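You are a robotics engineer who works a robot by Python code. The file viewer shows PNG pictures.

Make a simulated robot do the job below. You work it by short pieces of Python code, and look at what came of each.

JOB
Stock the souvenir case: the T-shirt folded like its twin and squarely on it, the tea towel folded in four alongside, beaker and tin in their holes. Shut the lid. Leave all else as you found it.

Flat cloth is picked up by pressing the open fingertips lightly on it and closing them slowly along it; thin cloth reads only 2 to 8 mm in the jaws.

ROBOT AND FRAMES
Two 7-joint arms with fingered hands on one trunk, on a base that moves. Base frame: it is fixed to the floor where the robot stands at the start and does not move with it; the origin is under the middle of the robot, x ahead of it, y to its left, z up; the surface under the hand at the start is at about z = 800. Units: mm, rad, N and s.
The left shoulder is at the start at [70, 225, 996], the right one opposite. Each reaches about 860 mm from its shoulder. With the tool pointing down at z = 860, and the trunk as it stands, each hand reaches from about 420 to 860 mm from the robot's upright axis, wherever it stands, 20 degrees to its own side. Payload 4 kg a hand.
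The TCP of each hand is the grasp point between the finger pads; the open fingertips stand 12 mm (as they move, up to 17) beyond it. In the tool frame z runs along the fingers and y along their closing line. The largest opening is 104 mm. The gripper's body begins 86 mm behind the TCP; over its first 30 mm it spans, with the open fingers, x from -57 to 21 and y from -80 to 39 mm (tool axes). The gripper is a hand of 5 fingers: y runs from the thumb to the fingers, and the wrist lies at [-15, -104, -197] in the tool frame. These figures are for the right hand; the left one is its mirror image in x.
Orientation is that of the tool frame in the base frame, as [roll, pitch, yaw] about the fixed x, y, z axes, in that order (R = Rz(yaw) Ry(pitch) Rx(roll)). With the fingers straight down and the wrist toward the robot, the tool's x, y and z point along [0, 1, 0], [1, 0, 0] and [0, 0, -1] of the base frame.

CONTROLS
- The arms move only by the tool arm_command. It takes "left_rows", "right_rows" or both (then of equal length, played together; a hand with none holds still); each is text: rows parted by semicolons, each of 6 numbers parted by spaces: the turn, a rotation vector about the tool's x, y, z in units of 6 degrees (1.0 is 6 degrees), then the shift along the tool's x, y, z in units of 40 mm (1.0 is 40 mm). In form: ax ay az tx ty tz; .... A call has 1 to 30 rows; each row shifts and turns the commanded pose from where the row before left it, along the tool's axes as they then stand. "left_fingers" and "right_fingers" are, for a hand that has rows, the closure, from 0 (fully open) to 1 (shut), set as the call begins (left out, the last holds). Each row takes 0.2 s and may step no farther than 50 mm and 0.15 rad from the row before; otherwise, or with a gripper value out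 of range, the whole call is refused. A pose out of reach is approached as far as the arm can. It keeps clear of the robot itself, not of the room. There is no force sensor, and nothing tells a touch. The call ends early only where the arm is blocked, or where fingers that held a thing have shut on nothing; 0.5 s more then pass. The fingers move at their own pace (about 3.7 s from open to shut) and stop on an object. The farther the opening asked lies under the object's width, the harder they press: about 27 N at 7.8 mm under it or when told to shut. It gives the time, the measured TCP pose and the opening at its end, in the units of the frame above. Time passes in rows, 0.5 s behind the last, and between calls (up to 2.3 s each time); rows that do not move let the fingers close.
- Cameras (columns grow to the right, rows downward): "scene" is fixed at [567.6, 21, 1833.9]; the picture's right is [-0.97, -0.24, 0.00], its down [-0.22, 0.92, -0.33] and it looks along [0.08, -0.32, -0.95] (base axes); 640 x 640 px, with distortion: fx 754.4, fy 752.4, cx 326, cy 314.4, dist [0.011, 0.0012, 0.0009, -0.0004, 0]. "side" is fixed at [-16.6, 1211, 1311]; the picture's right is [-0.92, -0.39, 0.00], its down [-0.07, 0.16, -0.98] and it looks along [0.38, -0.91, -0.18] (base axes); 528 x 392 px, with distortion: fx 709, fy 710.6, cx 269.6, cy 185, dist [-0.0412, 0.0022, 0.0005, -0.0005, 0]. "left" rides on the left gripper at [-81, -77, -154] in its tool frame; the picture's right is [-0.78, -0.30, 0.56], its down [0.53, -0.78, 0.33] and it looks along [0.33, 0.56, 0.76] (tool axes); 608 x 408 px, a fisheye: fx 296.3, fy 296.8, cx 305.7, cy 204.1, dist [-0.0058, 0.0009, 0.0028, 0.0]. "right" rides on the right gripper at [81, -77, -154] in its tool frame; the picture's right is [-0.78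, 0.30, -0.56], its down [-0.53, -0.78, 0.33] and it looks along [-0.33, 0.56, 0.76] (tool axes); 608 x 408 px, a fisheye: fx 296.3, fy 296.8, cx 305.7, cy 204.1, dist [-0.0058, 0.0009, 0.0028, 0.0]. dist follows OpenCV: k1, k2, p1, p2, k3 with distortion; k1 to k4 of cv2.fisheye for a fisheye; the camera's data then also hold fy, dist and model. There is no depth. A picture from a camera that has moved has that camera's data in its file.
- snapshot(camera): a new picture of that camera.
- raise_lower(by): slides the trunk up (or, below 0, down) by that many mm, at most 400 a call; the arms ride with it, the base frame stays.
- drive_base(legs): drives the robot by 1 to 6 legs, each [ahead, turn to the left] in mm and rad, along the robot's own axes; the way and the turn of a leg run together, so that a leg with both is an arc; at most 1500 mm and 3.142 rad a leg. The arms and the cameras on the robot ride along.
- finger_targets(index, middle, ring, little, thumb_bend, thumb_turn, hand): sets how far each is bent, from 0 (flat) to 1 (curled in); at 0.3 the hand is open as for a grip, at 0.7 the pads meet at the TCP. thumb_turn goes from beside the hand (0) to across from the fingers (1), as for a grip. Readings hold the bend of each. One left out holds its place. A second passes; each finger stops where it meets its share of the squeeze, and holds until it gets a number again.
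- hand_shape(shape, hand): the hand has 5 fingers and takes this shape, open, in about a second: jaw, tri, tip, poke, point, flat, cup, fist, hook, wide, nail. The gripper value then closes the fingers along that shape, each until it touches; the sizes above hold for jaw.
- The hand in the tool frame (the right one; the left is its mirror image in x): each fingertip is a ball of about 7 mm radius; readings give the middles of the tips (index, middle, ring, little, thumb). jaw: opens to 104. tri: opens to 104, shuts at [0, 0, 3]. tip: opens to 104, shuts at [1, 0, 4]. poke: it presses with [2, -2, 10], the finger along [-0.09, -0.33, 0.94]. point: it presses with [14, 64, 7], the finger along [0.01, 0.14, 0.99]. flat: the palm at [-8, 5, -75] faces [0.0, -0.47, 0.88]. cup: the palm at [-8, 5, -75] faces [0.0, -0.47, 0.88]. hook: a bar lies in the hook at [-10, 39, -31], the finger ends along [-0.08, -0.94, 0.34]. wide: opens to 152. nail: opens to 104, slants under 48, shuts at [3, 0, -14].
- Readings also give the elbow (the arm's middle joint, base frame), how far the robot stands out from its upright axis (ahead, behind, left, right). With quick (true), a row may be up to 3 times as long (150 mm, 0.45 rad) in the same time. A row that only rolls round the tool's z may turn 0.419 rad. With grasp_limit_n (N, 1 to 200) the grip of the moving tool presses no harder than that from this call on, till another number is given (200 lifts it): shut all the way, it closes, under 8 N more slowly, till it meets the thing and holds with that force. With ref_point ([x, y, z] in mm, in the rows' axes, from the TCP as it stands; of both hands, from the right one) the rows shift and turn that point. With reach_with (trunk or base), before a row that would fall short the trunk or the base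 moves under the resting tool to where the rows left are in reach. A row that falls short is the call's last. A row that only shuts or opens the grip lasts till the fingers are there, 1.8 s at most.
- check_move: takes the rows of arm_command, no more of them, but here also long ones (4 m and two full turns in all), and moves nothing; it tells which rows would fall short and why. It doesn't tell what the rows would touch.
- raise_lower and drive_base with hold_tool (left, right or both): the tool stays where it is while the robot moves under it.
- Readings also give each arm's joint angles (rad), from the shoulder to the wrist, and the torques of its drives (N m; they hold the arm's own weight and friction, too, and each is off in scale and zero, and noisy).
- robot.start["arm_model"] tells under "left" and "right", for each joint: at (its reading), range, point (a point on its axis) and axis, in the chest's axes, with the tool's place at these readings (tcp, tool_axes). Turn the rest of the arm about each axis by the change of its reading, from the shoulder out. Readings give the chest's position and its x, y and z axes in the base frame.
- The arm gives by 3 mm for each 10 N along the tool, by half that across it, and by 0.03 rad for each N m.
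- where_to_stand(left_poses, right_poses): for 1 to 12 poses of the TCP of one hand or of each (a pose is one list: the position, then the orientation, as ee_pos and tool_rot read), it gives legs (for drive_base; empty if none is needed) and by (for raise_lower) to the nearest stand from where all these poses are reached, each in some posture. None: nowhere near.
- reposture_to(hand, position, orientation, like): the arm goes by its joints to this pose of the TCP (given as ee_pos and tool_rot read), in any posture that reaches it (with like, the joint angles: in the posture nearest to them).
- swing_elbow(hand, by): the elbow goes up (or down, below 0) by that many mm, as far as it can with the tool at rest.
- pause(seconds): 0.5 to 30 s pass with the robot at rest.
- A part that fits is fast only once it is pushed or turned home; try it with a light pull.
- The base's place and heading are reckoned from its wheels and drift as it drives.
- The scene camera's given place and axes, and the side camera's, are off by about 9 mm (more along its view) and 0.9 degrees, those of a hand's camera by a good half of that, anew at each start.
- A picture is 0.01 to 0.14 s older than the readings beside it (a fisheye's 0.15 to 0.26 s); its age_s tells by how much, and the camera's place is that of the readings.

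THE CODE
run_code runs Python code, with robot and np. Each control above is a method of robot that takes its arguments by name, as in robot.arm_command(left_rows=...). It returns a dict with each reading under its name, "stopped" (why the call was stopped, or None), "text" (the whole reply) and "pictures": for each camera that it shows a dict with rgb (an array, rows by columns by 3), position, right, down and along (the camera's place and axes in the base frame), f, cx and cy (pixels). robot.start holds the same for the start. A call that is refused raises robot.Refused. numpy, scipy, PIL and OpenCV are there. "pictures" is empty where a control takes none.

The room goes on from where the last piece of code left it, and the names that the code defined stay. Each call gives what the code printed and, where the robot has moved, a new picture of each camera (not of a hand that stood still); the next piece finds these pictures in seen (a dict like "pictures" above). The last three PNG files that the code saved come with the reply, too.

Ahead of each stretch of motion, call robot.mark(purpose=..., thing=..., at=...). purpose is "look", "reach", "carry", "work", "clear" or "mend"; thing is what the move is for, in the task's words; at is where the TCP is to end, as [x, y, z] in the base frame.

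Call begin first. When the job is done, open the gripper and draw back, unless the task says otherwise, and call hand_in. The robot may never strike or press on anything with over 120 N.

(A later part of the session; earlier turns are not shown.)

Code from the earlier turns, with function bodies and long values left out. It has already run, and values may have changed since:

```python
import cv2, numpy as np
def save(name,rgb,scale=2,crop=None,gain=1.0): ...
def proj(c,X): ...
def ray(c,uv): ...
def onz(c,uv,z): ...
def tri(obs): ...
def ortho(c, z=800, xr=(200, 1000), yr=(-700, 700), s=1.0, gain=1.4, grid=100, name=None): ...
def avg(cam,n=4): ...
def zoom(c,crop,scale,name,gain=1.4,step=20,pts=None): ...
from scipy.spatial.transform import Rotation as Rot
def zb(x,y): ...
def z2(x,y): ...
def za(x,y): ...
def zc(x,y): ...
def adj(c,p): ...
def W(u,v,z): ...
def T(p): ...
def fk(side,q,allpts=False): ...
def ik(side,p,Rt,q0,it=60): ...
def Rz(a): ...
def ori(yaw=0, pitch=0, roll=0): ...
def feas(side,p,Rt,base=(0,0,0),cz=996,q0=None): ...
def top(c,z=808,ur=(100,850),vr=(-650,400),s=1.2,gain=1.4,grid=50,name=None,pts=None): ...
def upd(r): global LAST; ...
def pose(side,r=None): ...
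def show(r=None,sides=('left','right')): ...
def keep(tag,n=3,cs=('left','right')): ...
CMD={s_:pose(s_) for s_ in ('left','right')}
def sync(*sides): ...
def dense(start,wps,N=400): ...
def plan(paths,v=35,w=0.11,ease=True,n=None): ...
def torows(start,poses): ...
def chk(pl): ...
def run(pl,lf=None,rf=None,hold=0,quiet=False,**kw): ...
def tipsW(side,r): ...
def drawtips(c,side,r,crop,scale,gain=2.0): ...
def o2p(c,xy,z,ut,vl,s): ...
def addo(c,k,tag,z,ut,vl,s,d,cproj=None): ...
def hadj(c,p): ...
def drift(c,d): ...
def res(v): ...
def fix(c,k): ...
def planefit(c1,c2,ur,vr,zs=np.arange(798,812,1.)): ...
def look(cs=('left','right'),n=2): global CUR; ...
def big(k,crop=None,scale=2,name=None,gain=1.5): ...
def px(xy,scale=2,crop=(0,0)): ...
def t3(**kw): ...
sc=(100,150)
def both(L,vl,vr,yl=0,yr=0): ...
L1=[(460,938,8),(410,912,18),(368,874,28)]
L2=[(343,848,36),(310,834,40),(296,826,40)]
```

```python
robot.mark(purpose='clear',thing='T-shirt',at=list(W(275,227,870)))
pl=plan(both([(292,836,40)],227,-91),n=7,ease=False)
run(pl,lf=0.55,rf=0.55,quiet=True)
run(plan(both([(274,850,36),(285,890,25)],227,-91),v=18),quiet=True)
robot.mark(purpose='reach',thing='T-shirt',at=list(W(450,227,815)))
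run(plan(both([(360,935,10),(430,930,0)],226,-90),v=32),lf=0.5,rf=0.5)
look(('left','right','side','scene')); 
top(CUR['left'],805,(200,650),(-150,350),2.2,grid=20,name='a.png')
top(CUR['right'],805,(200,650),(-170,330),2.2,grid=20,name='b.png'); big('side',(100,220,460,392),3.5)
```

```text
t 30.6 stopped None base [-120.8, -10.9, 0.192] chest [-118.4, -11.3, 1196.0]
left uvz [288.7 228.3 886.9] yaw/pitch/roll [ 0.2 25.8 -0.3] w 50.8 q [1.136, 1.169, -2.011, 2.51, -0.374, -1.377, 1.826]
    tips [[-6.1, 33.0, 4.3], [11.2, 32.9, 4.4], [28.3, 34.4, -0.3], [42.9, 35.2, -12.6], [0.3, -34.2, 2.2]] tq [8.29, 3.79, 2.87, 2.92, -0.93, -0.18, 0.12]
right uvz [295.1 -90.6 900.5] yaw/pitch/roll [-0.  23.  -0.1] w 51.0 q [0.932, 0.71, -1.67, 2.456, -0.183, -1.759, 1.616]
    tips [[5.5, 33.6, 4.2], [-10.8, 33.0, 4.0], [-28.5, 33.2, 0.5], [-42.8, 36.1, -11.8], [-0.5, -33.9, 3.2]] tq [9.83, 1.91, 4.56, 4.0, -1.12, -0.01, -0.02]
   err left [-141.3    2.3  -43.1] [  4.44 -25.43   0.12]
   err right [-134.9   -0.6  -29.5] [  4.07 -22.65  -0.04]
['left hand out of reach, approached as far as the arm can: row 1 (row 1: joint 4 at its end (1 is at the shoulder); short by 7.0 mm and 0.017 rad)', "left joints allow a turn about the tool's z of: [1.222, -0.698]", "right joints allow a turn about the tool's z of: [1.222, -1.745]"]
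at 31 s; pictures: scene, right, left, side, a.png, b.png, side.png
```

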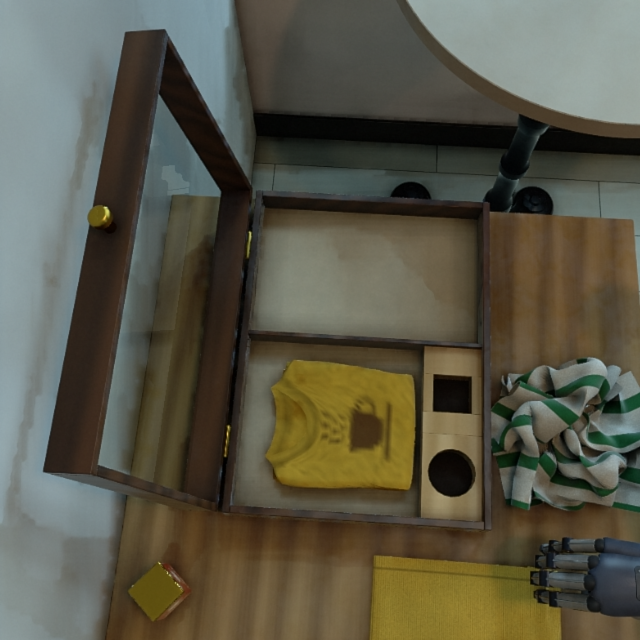

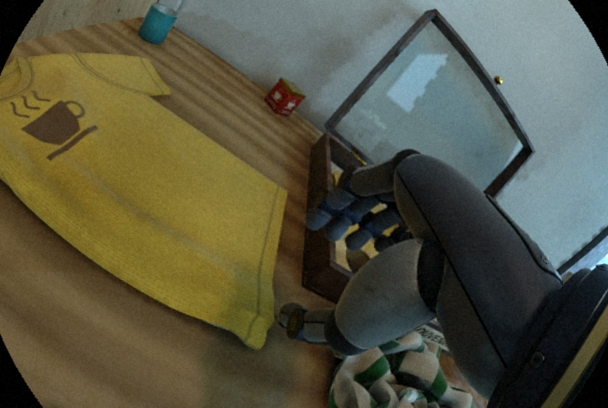

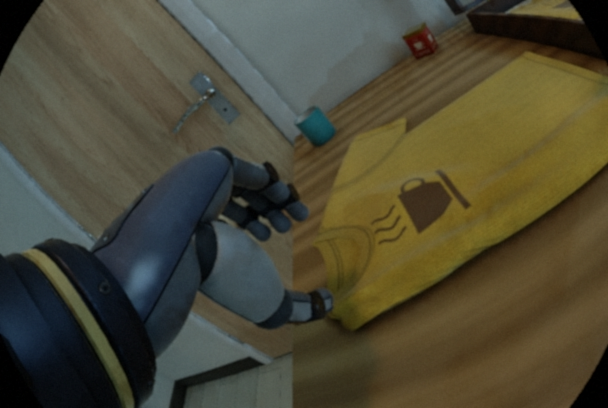

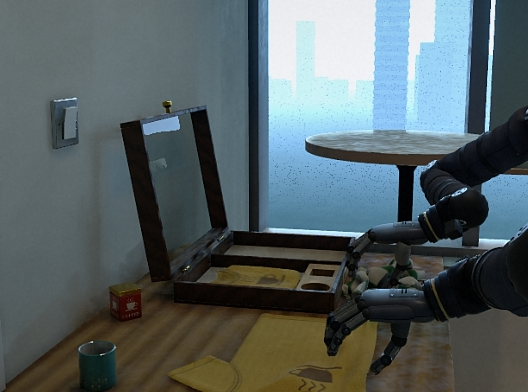

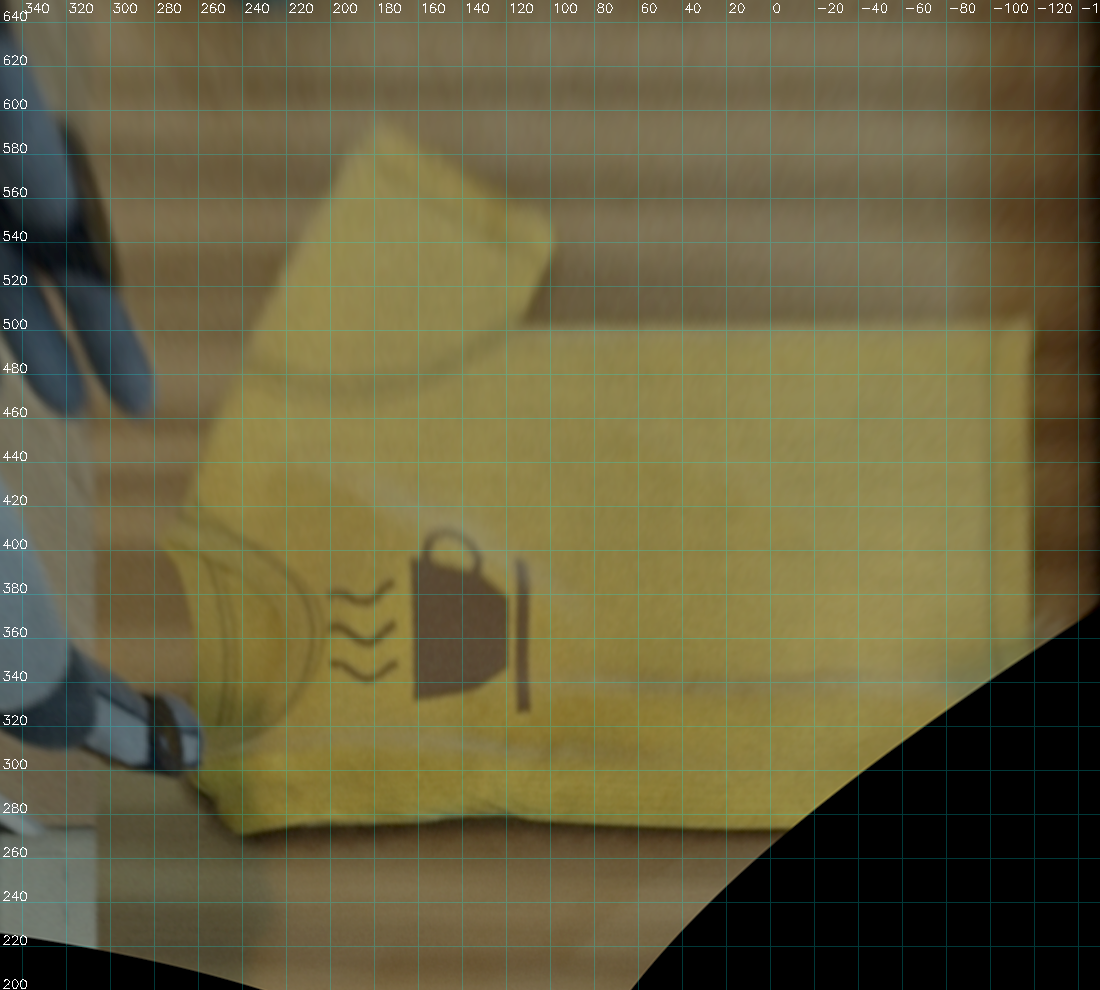

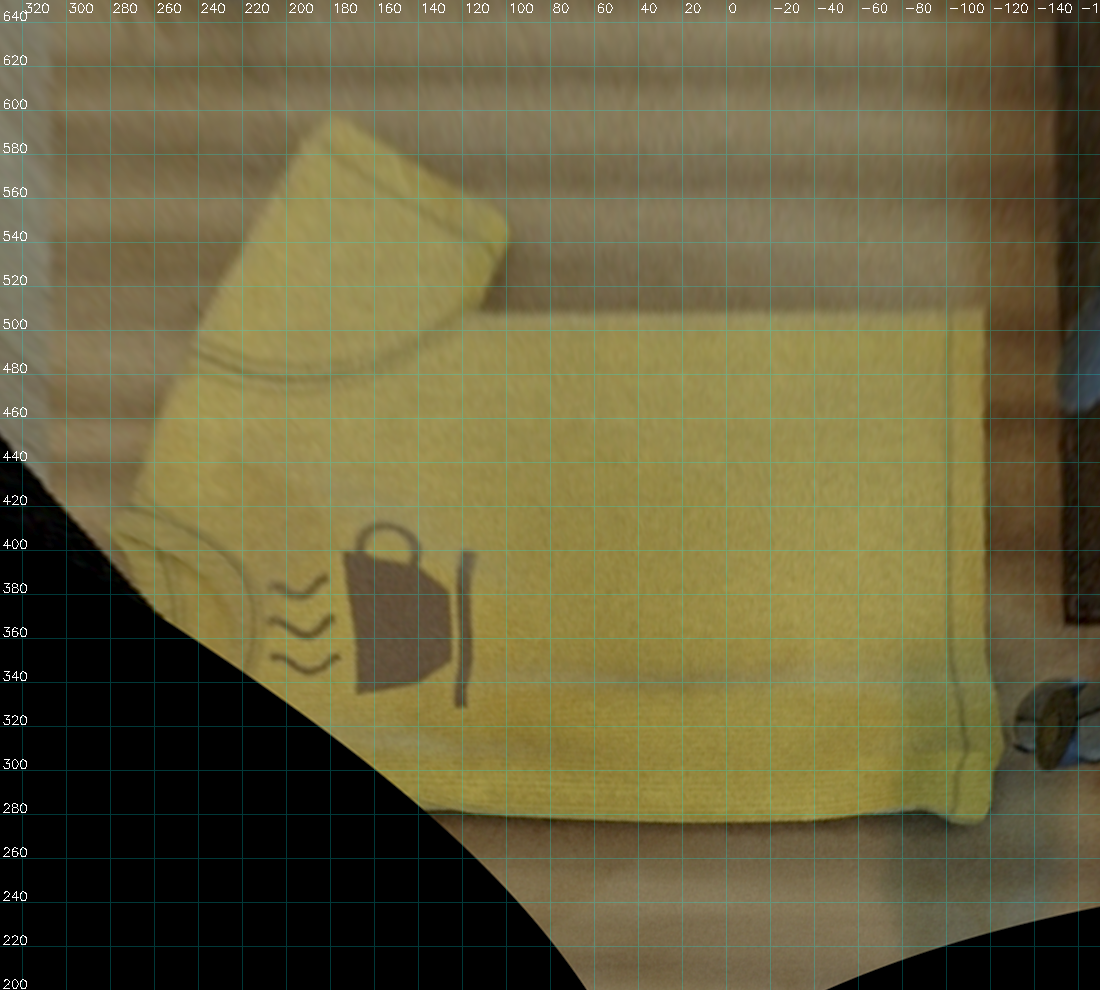

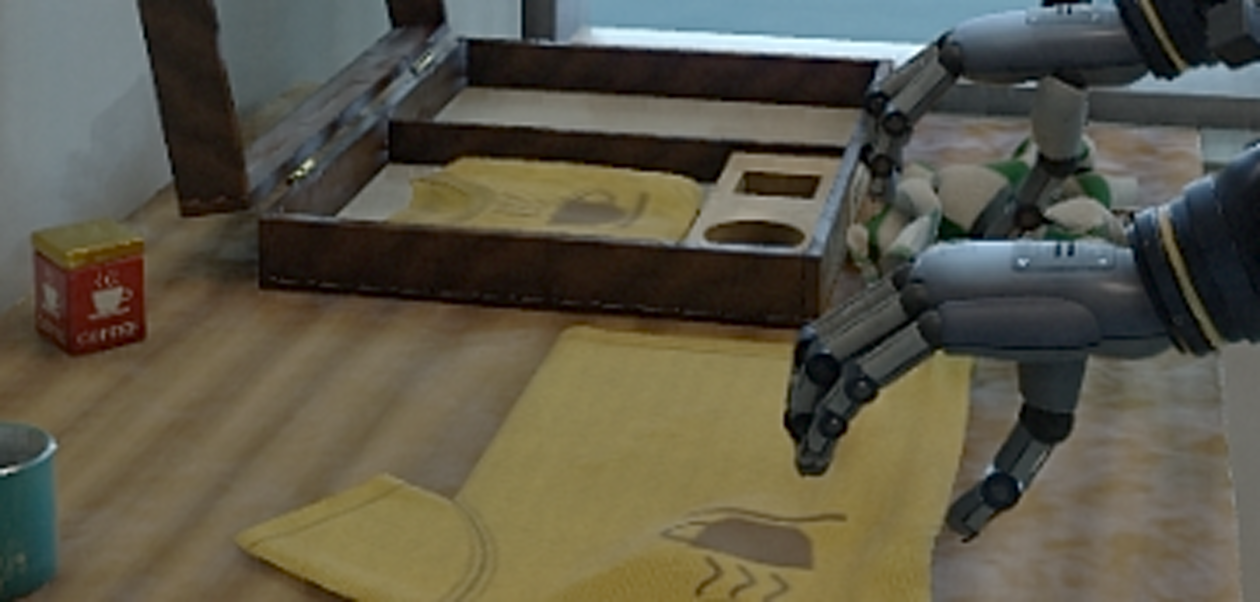

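```python
_run=run
def run(pl,lf=None,rf=None,hold=0,quiet=False,**kw):
    pl={s_:list(x)+[x[-1]]*hold for s_,x in pl.items()}
    n=len(next(iter(pl.values())))
    for i in range(0,n,30):
        a={s_+'_rows':torows(CMD[s_],pl[s_][i:i+30]) for s_ in pl}
        if i==0:
            if lf is not None: a['left_fingers']=lf
            if rf is not None: a['right_fingers']=rf
        r=upd(robot.arm_command(**a,**kw))
        for s_ in pl: CMD[s_]=pl[s_][min(i+30,n)-1]
        extra=[l for l in r['text'].split('\n') if not any(l.startswith(x) for x in ('clock','left_','right_','trunk travel','robot x','stands out','chest ','left joints allow','right joints allow'))]
        if r['stopped'] or 'out of reach' in r['text']:
            sync(*pl); show(); raise RuntimeError('cut short: %s %s'%(r['stopped'],extra))
    if not quiet:
        show(sides=tuple(pl))
        for s_ in pl:
            p,R=pose(s_); print('   err',s_,T(p-CMD[s_][0]).round(1),np.degrees(Rot.from_matrix(R@CMD[s_][1].T).as_rotvec()).round(2))
    if extra: print(extra)
    return r
sync()
L=[(370,885,12),(438,845,0),(442,811.5,0)]
Lf=[(419,812,0),(395,850,-8),(330,925,-20),(305,946,-25),(375,915,-28),(405,875,-32),(415,848,-36),(421,828,-38)]
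print(chk(plan(both(L+Lf,226,-88),v=22)))
```

```text
every row is in reach
left fingertips at the last pose, as now bent (base frame): [[397.0, 297.0, 805.0], [394.0, 313.0, 805.0], [394.0, 331.0, 807.0], [400.0, 347.0, 816.0], [344.0, 293.0, 847.0]]
right fingertips at the last pose, as now bent (base frame): [[452.0, 1.0, 805.0], [455.0, -16.0, 805.0], [461.0, -32.0, 808.0], [473.0, -45.0, 816.0], [402.0, -15.0, 847.0]]
at 31 s; pictures: scene, side
```

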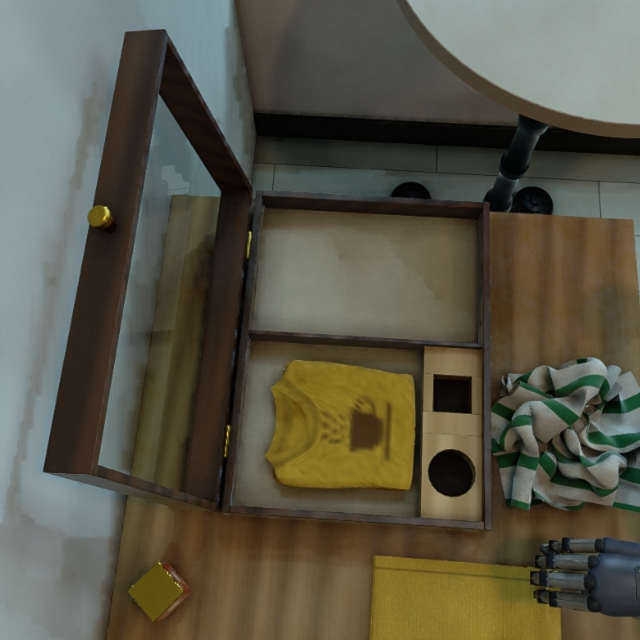

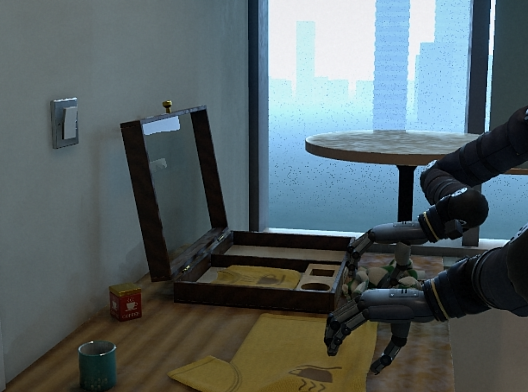

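```python
robot.mark(purpose='reach',thing='T-shirt',at=list(W(442,224,812)))
run(plan(both([(370,885,12),(436,845,0)],224,-87),v=30),lf=0.47,rf=0.47,quiet=True)
run(plan(both([(442,825,0),(442,810.5,0)],224,-87),v=10))
look(); 
top(CUR['left'],804,(250,620),(20,350),3,grid=20,name='a.png',pts=[T(t) for t in tipsW('left',LAST)])
top(CUR['right'],804,(250,620),(-170,170),3,grid=20,name='b.png',pts=[T(t) for t in tipsW('right',LAST)])
```

```text
t 34.9 stopped None base [-120.8, -10.9, 0.192] chest [-119.9, -11.9, 1197.2]
left uvz [441.6 222.9 813.1] yaw/pitch/roll [-0.1  0.3  0.1] w 54.8 q [1.379, 0.831, -1.915, 1.796, 0.593, -0.909, 1.429]
    tips [[-5.6, 33.6, 3.9], [11.1, 35.4, 3.6], [28.3, 35.6, 0.6], [42.2, 36.8, -11.2], [-0.3, -35.9, 2.9]] tq [12.78, 1.49, 4.37, 0.74, -0.21, 0.03, 0.12]
right uvz [442.3 -88.  813.6] yaw/pitch/roll [-0.1  0.3  0.3] w 55.0 q [1.045, 0.588, -1.477, 1.745, 0.475, -1.232, 1.323]
    tips [[6.6, 33.9, 3.4], [-11.3, 34.8, 3.5], [-27.2, 34.7, 0.2], [-42.3, 36.8, -11.3], [-0.1, -36.2, 3.4]] tq [12.81, 0.48, 5.42, 2.37, -0.31, 0.13, -0.04]
   err left [-0.4 -1.1  2.6] [ 0.17 -0.29 -0.12]
   err right [ 0.3 -1.   3.1] [ 0.34 -0.26 -0.12]
at 35 s; pictures: scene, right, left, side, a.png, b.png
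```

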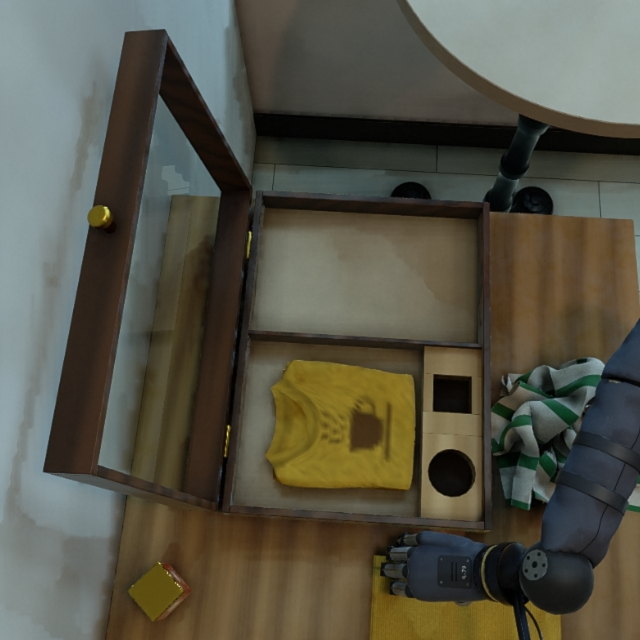

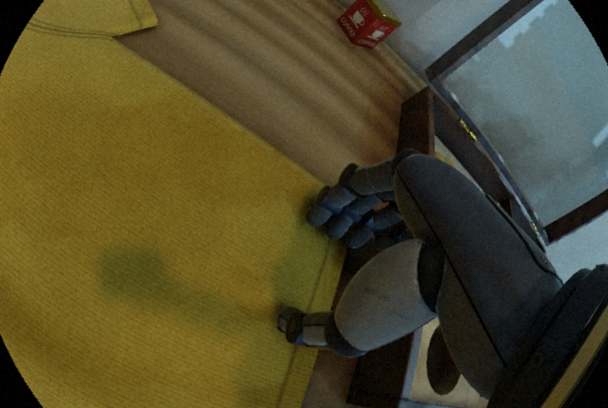

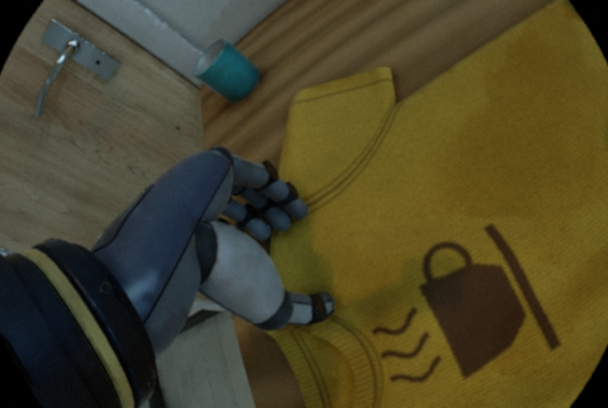

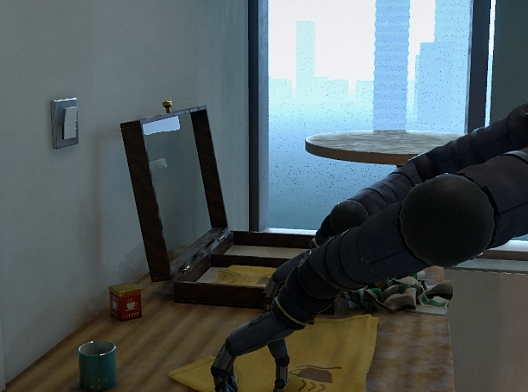

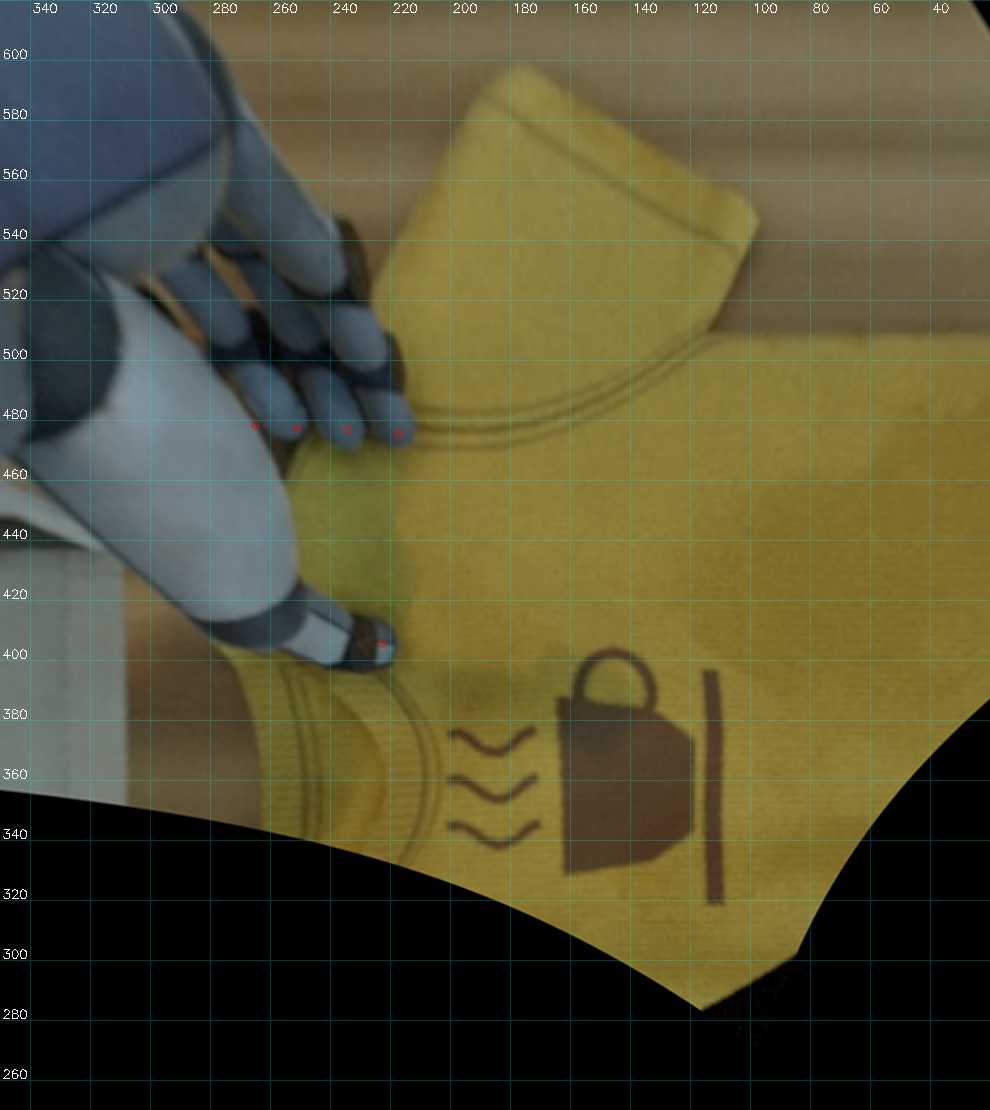

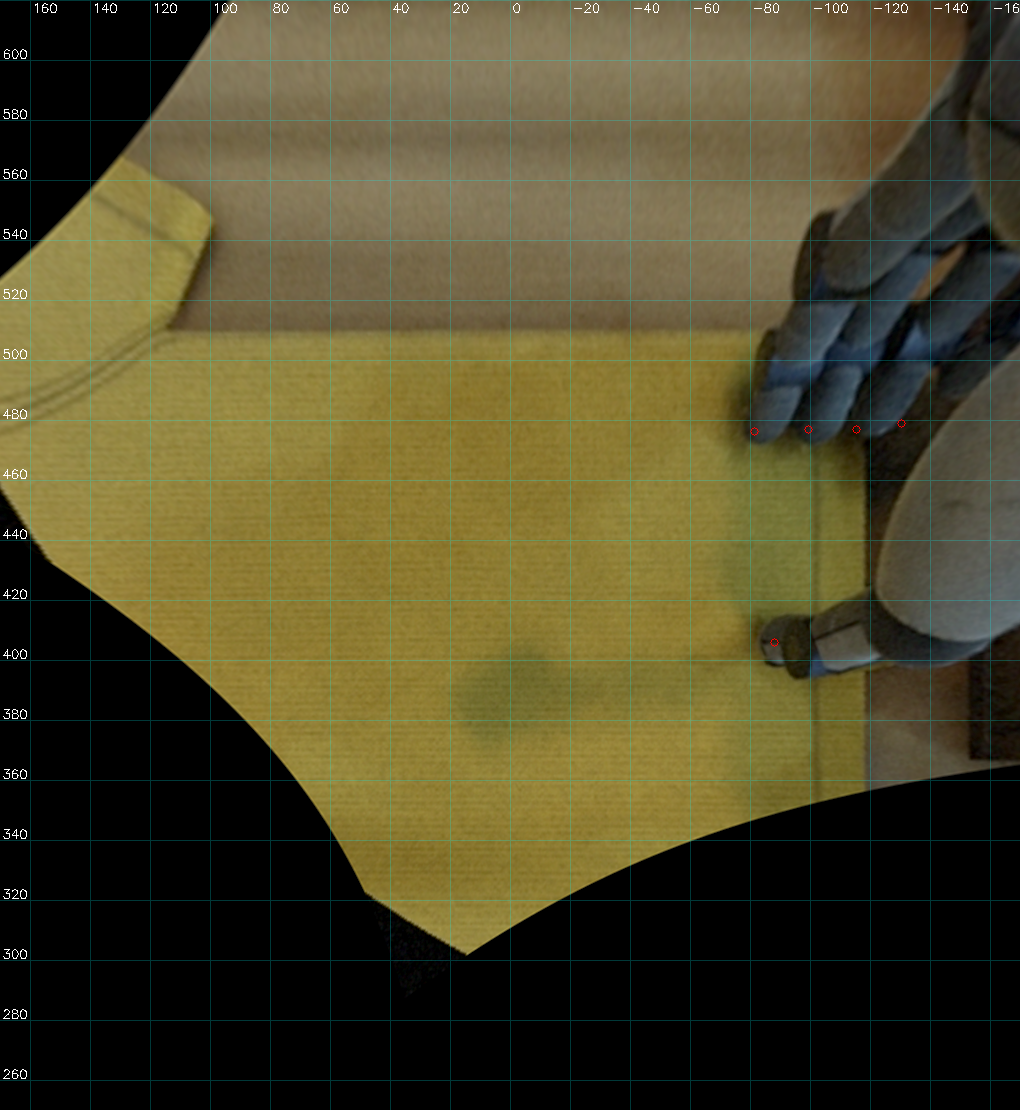

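```python
robot.mark(purpose='work',thing='T-shirt, far side folded under',at=list(W(421,224,828)))
run(plan(both([(418,810.2,0)],224,-87),n=9,ease=False),lf=1,rf=1,hold=3)
look(); big('left'); big('right')
top(fix(avg('scene',1),'scene'),804,(250,620),(-170,170),2,grid=20,name='b.png')
```

```text
t 37.7 stopped None base [-120.8, -10.9, 0.192] chest [-119.7, -11.7, 1196.9]
left uvz [417.4 223.4 814. ] yaw/pitch/roll [-0.1  0.2 -0. ] w 0.0 q [1.361, 0.876, -1.909, 1.887, 0.546, -0.951, 1.464]
    tips [[-6.8, 3.3, 4.2], [12.1, 1.8, 3.9], [28.2, 0.0, 0.4], [43.1, 1.3, -11.5], [-0.4, -10.8, 3.4]] tq [12.33, 1.5, 4.45, 0.59, -0.23, -0.13, 0.04]
right uvz [418.5 -86.9 814.3] yaw/pitch/roll [-0.1  0.3  0.4] w 0.0 q [1.021, 0.614, -1.478, 1.834, 0.443, -1.279, 1.361]
    tips [[7.2, 2.8, 4.6], [-11.4, 2.6, 5.7], [-28.2, 0.1, 1.0], [-43.7, 1.6, -11.6], [0.3, -12.0, 3.7]] tq [11.09, 1.77, 4.42, 1.98, -0.24, 0.07, -0.12]
   err left [-0.6 -0.6  3.8] [ 0.04 -0.2  -0.12]
   err right [0.5 0.1 4.1] [ 0.45 -0.24 -0.12]
at 38 s; pictures: scene, right, left, side, left.png, right.png, b.png
```

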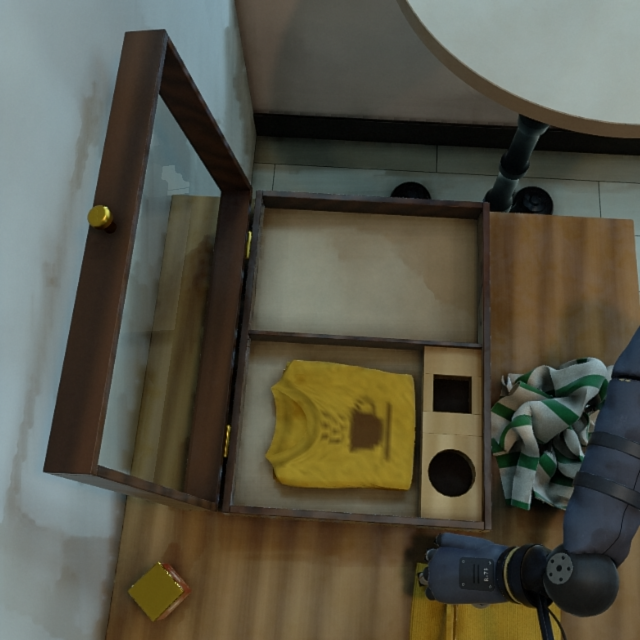

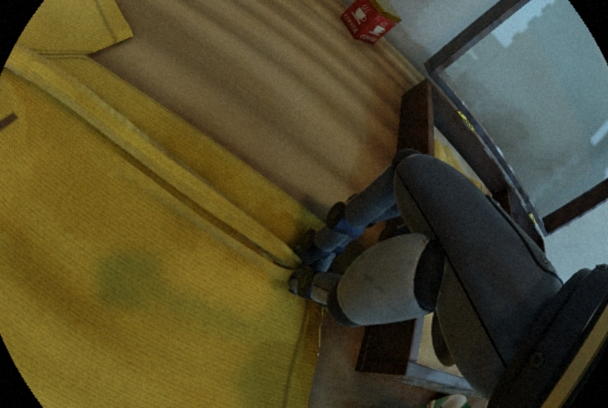

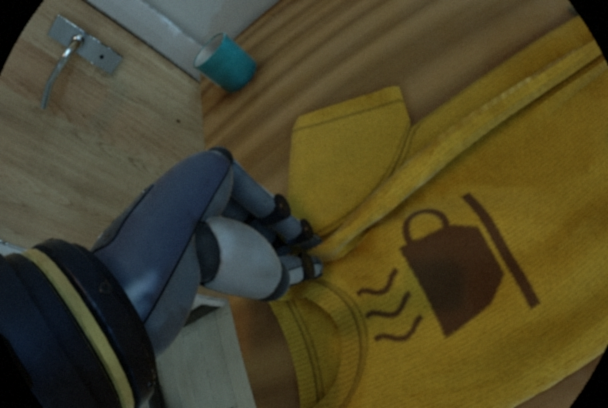

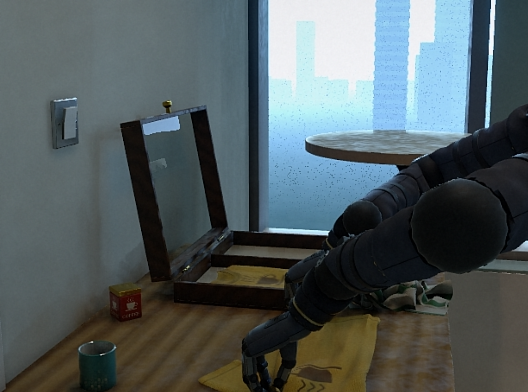

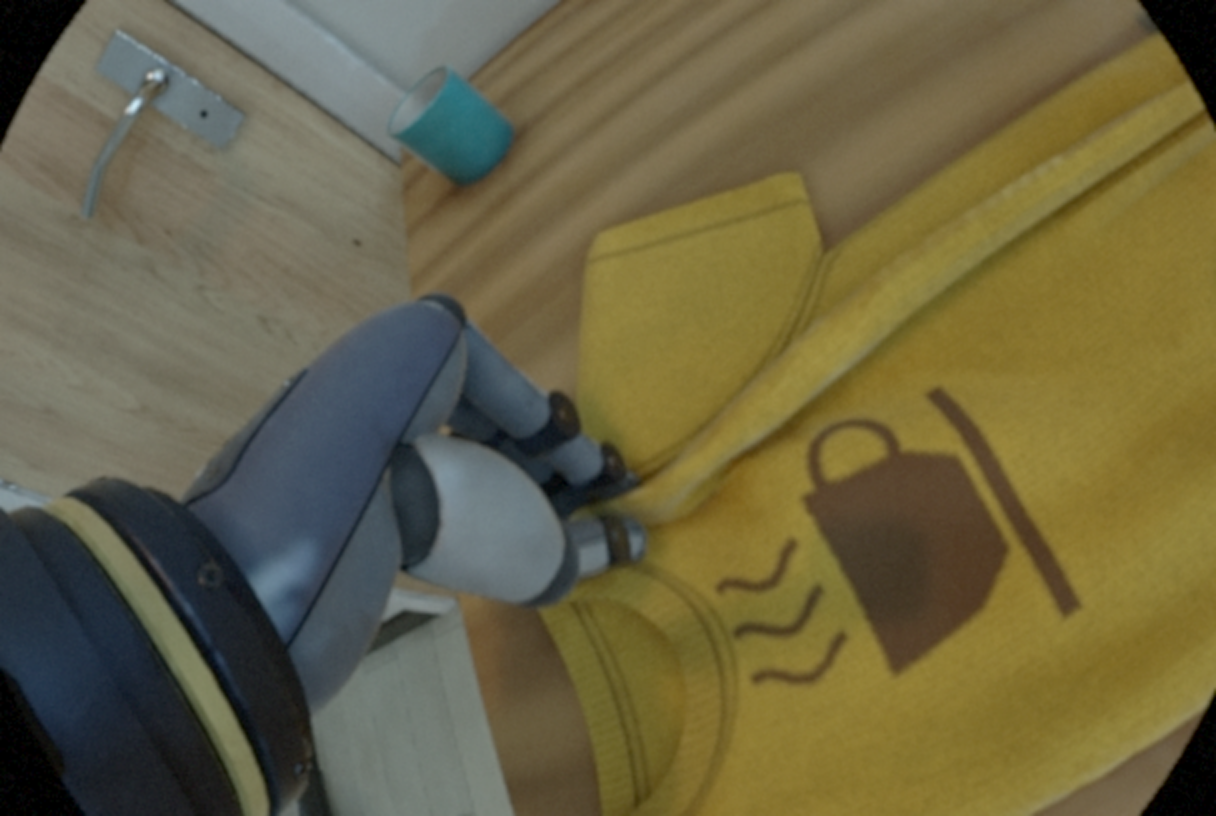

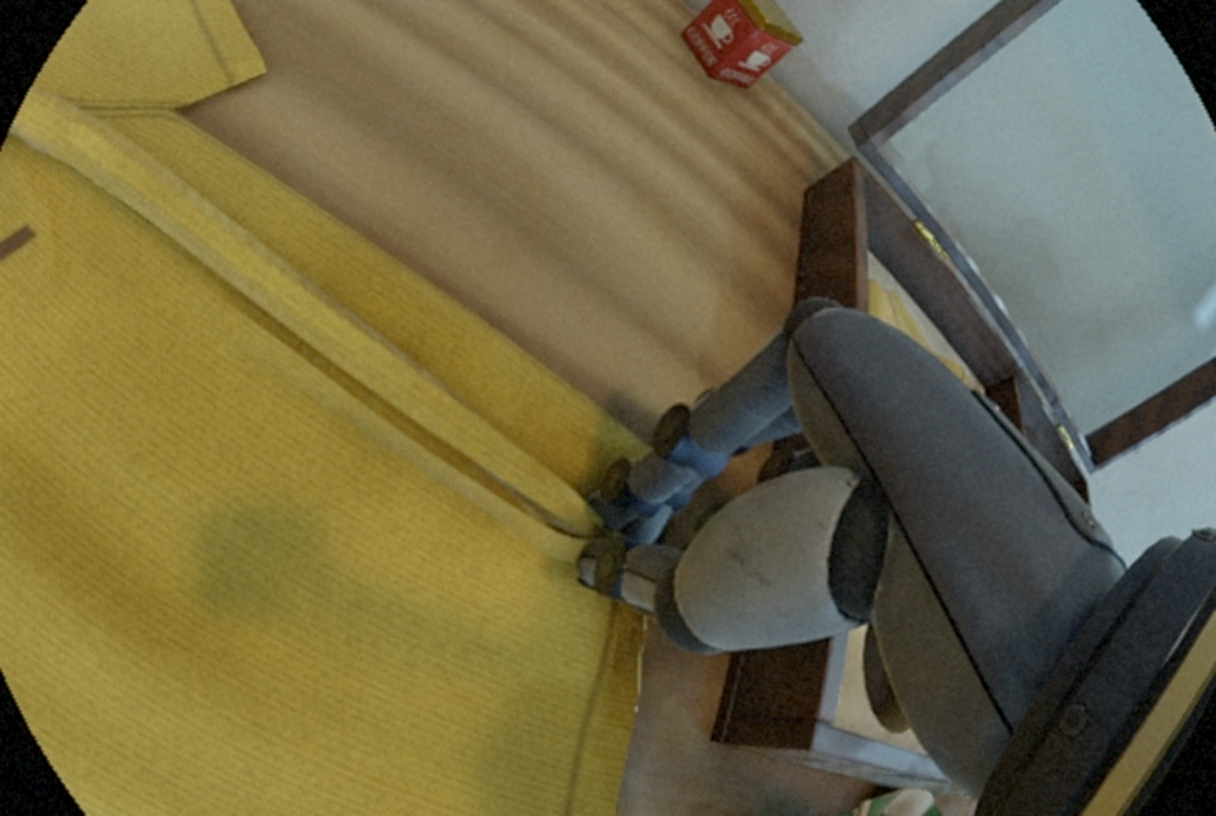

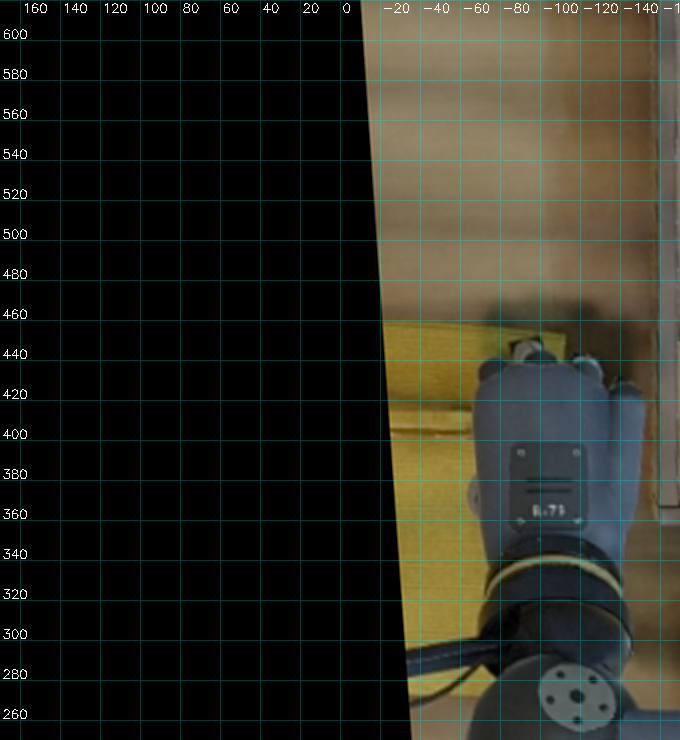

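```python
run(plan({'left':[(W(410,224.5,830),ori(0,-2)),(W(380,226,865),ori(0,-8))],'right':[(W(410,-87.5,830),ori(0,-2)),(W(380,-89,865),ori(0,-8))]},v=14),quiet=True)
look(); big('left',name='l0.png'); big('right',name='r0.png')
```

```text
at 41 s; pictures: scene, right, left, side, l0.png, r0.png
```

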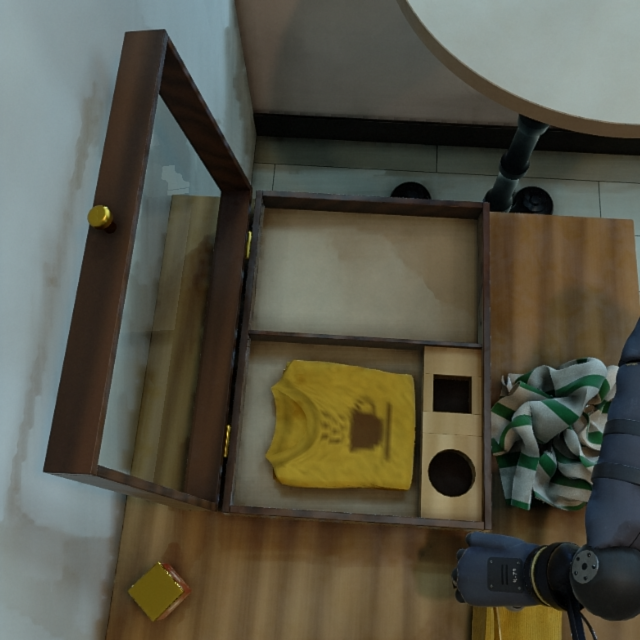

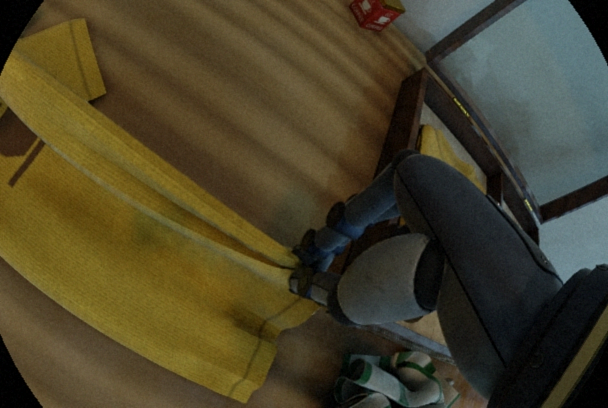

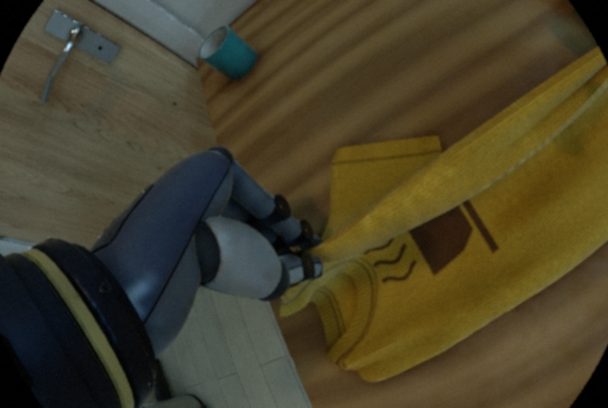

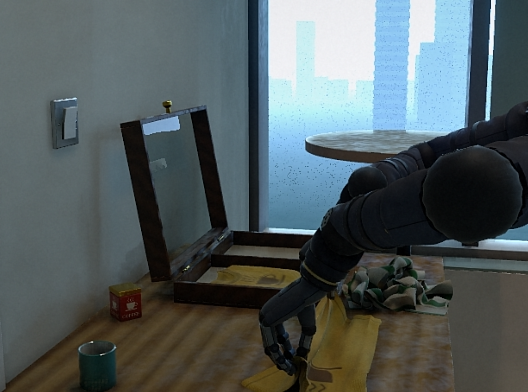

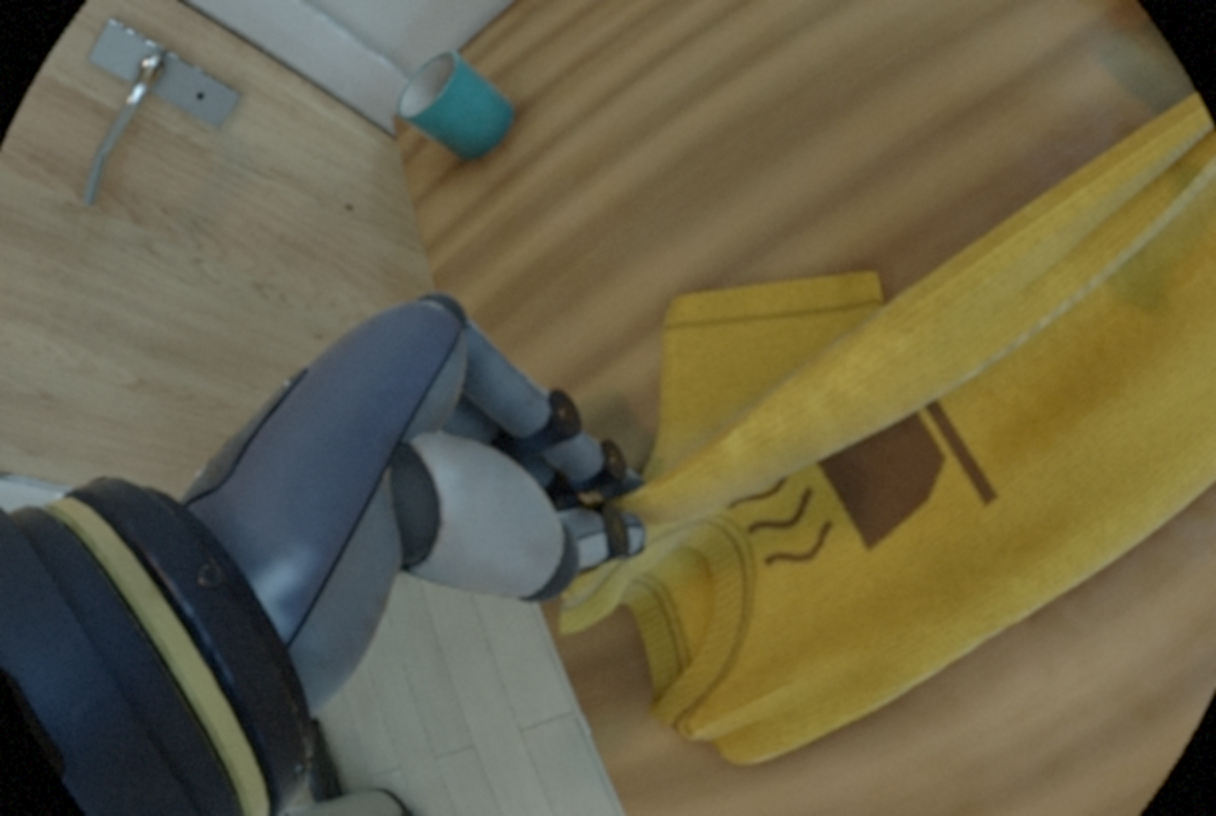

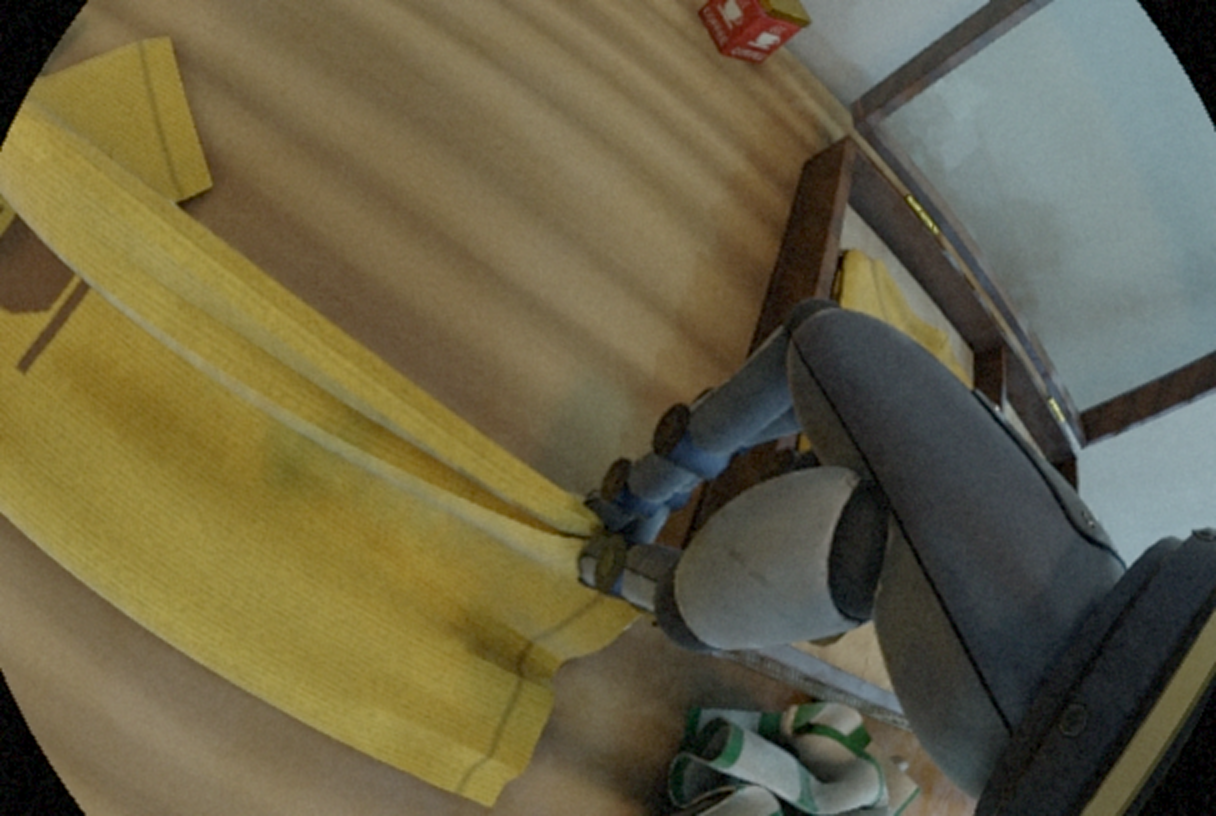

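```python
run(plan(both([(312,946,-22)],227,-90),v=20))
look(('left','right','side')); big('left'); big('right'); big('side',(160,170,460,392),4)
```

```text
t 43.1 stopped None base [-120.8, -10.9, 0.192] chest [-118.6, -11.4, 1196.5]
left uvz [311.  226.3 947.2] yaw/pitch/roll [ -0.2 -22.1   0.2] w 0.0 q [1.719, 1.016, -1.838, 2.152, 1.314, -1.306, 1.168]
    tips [[-7.1, 3.9, 4.9], [12.7, -1.7, 4.3], [28.2, 0.0, 0.4], [43.1, 1.3, -11.5], [-0.8, -10.1, 3.7]] tq [12.39, -1.45, 5.99, -0.7, -0.48, -0.17, 0.12]
right uvz [311.4 -90.7 947.2] yaw/pitch/roll [  0.  -22.   -0.1] w 0.0 q [1.244, 0.667, -1.292, 2.098, 1.124, -1.705, 1.34]
    tips [[5.9, 2.1, 4.3], [-5.7, 4.1, 4.8], [-28.2, 0.1, 1.0], [-43.7, 1.6, -11.6], [0.9, -10.9, 3.8]] tq [13.8, 0.97, 6.5, 1.02, -0.35, -0.14, -0.05]
   err left [-1.  -0.7  1.2] [ 0.15  0.12 -0.29]
   err right [-0.6 -0.7  1.2] [-0.11 -0.04  0.05]
at 44 s; pictures: scene, right, left, side, left.png, right.png, side.png
```

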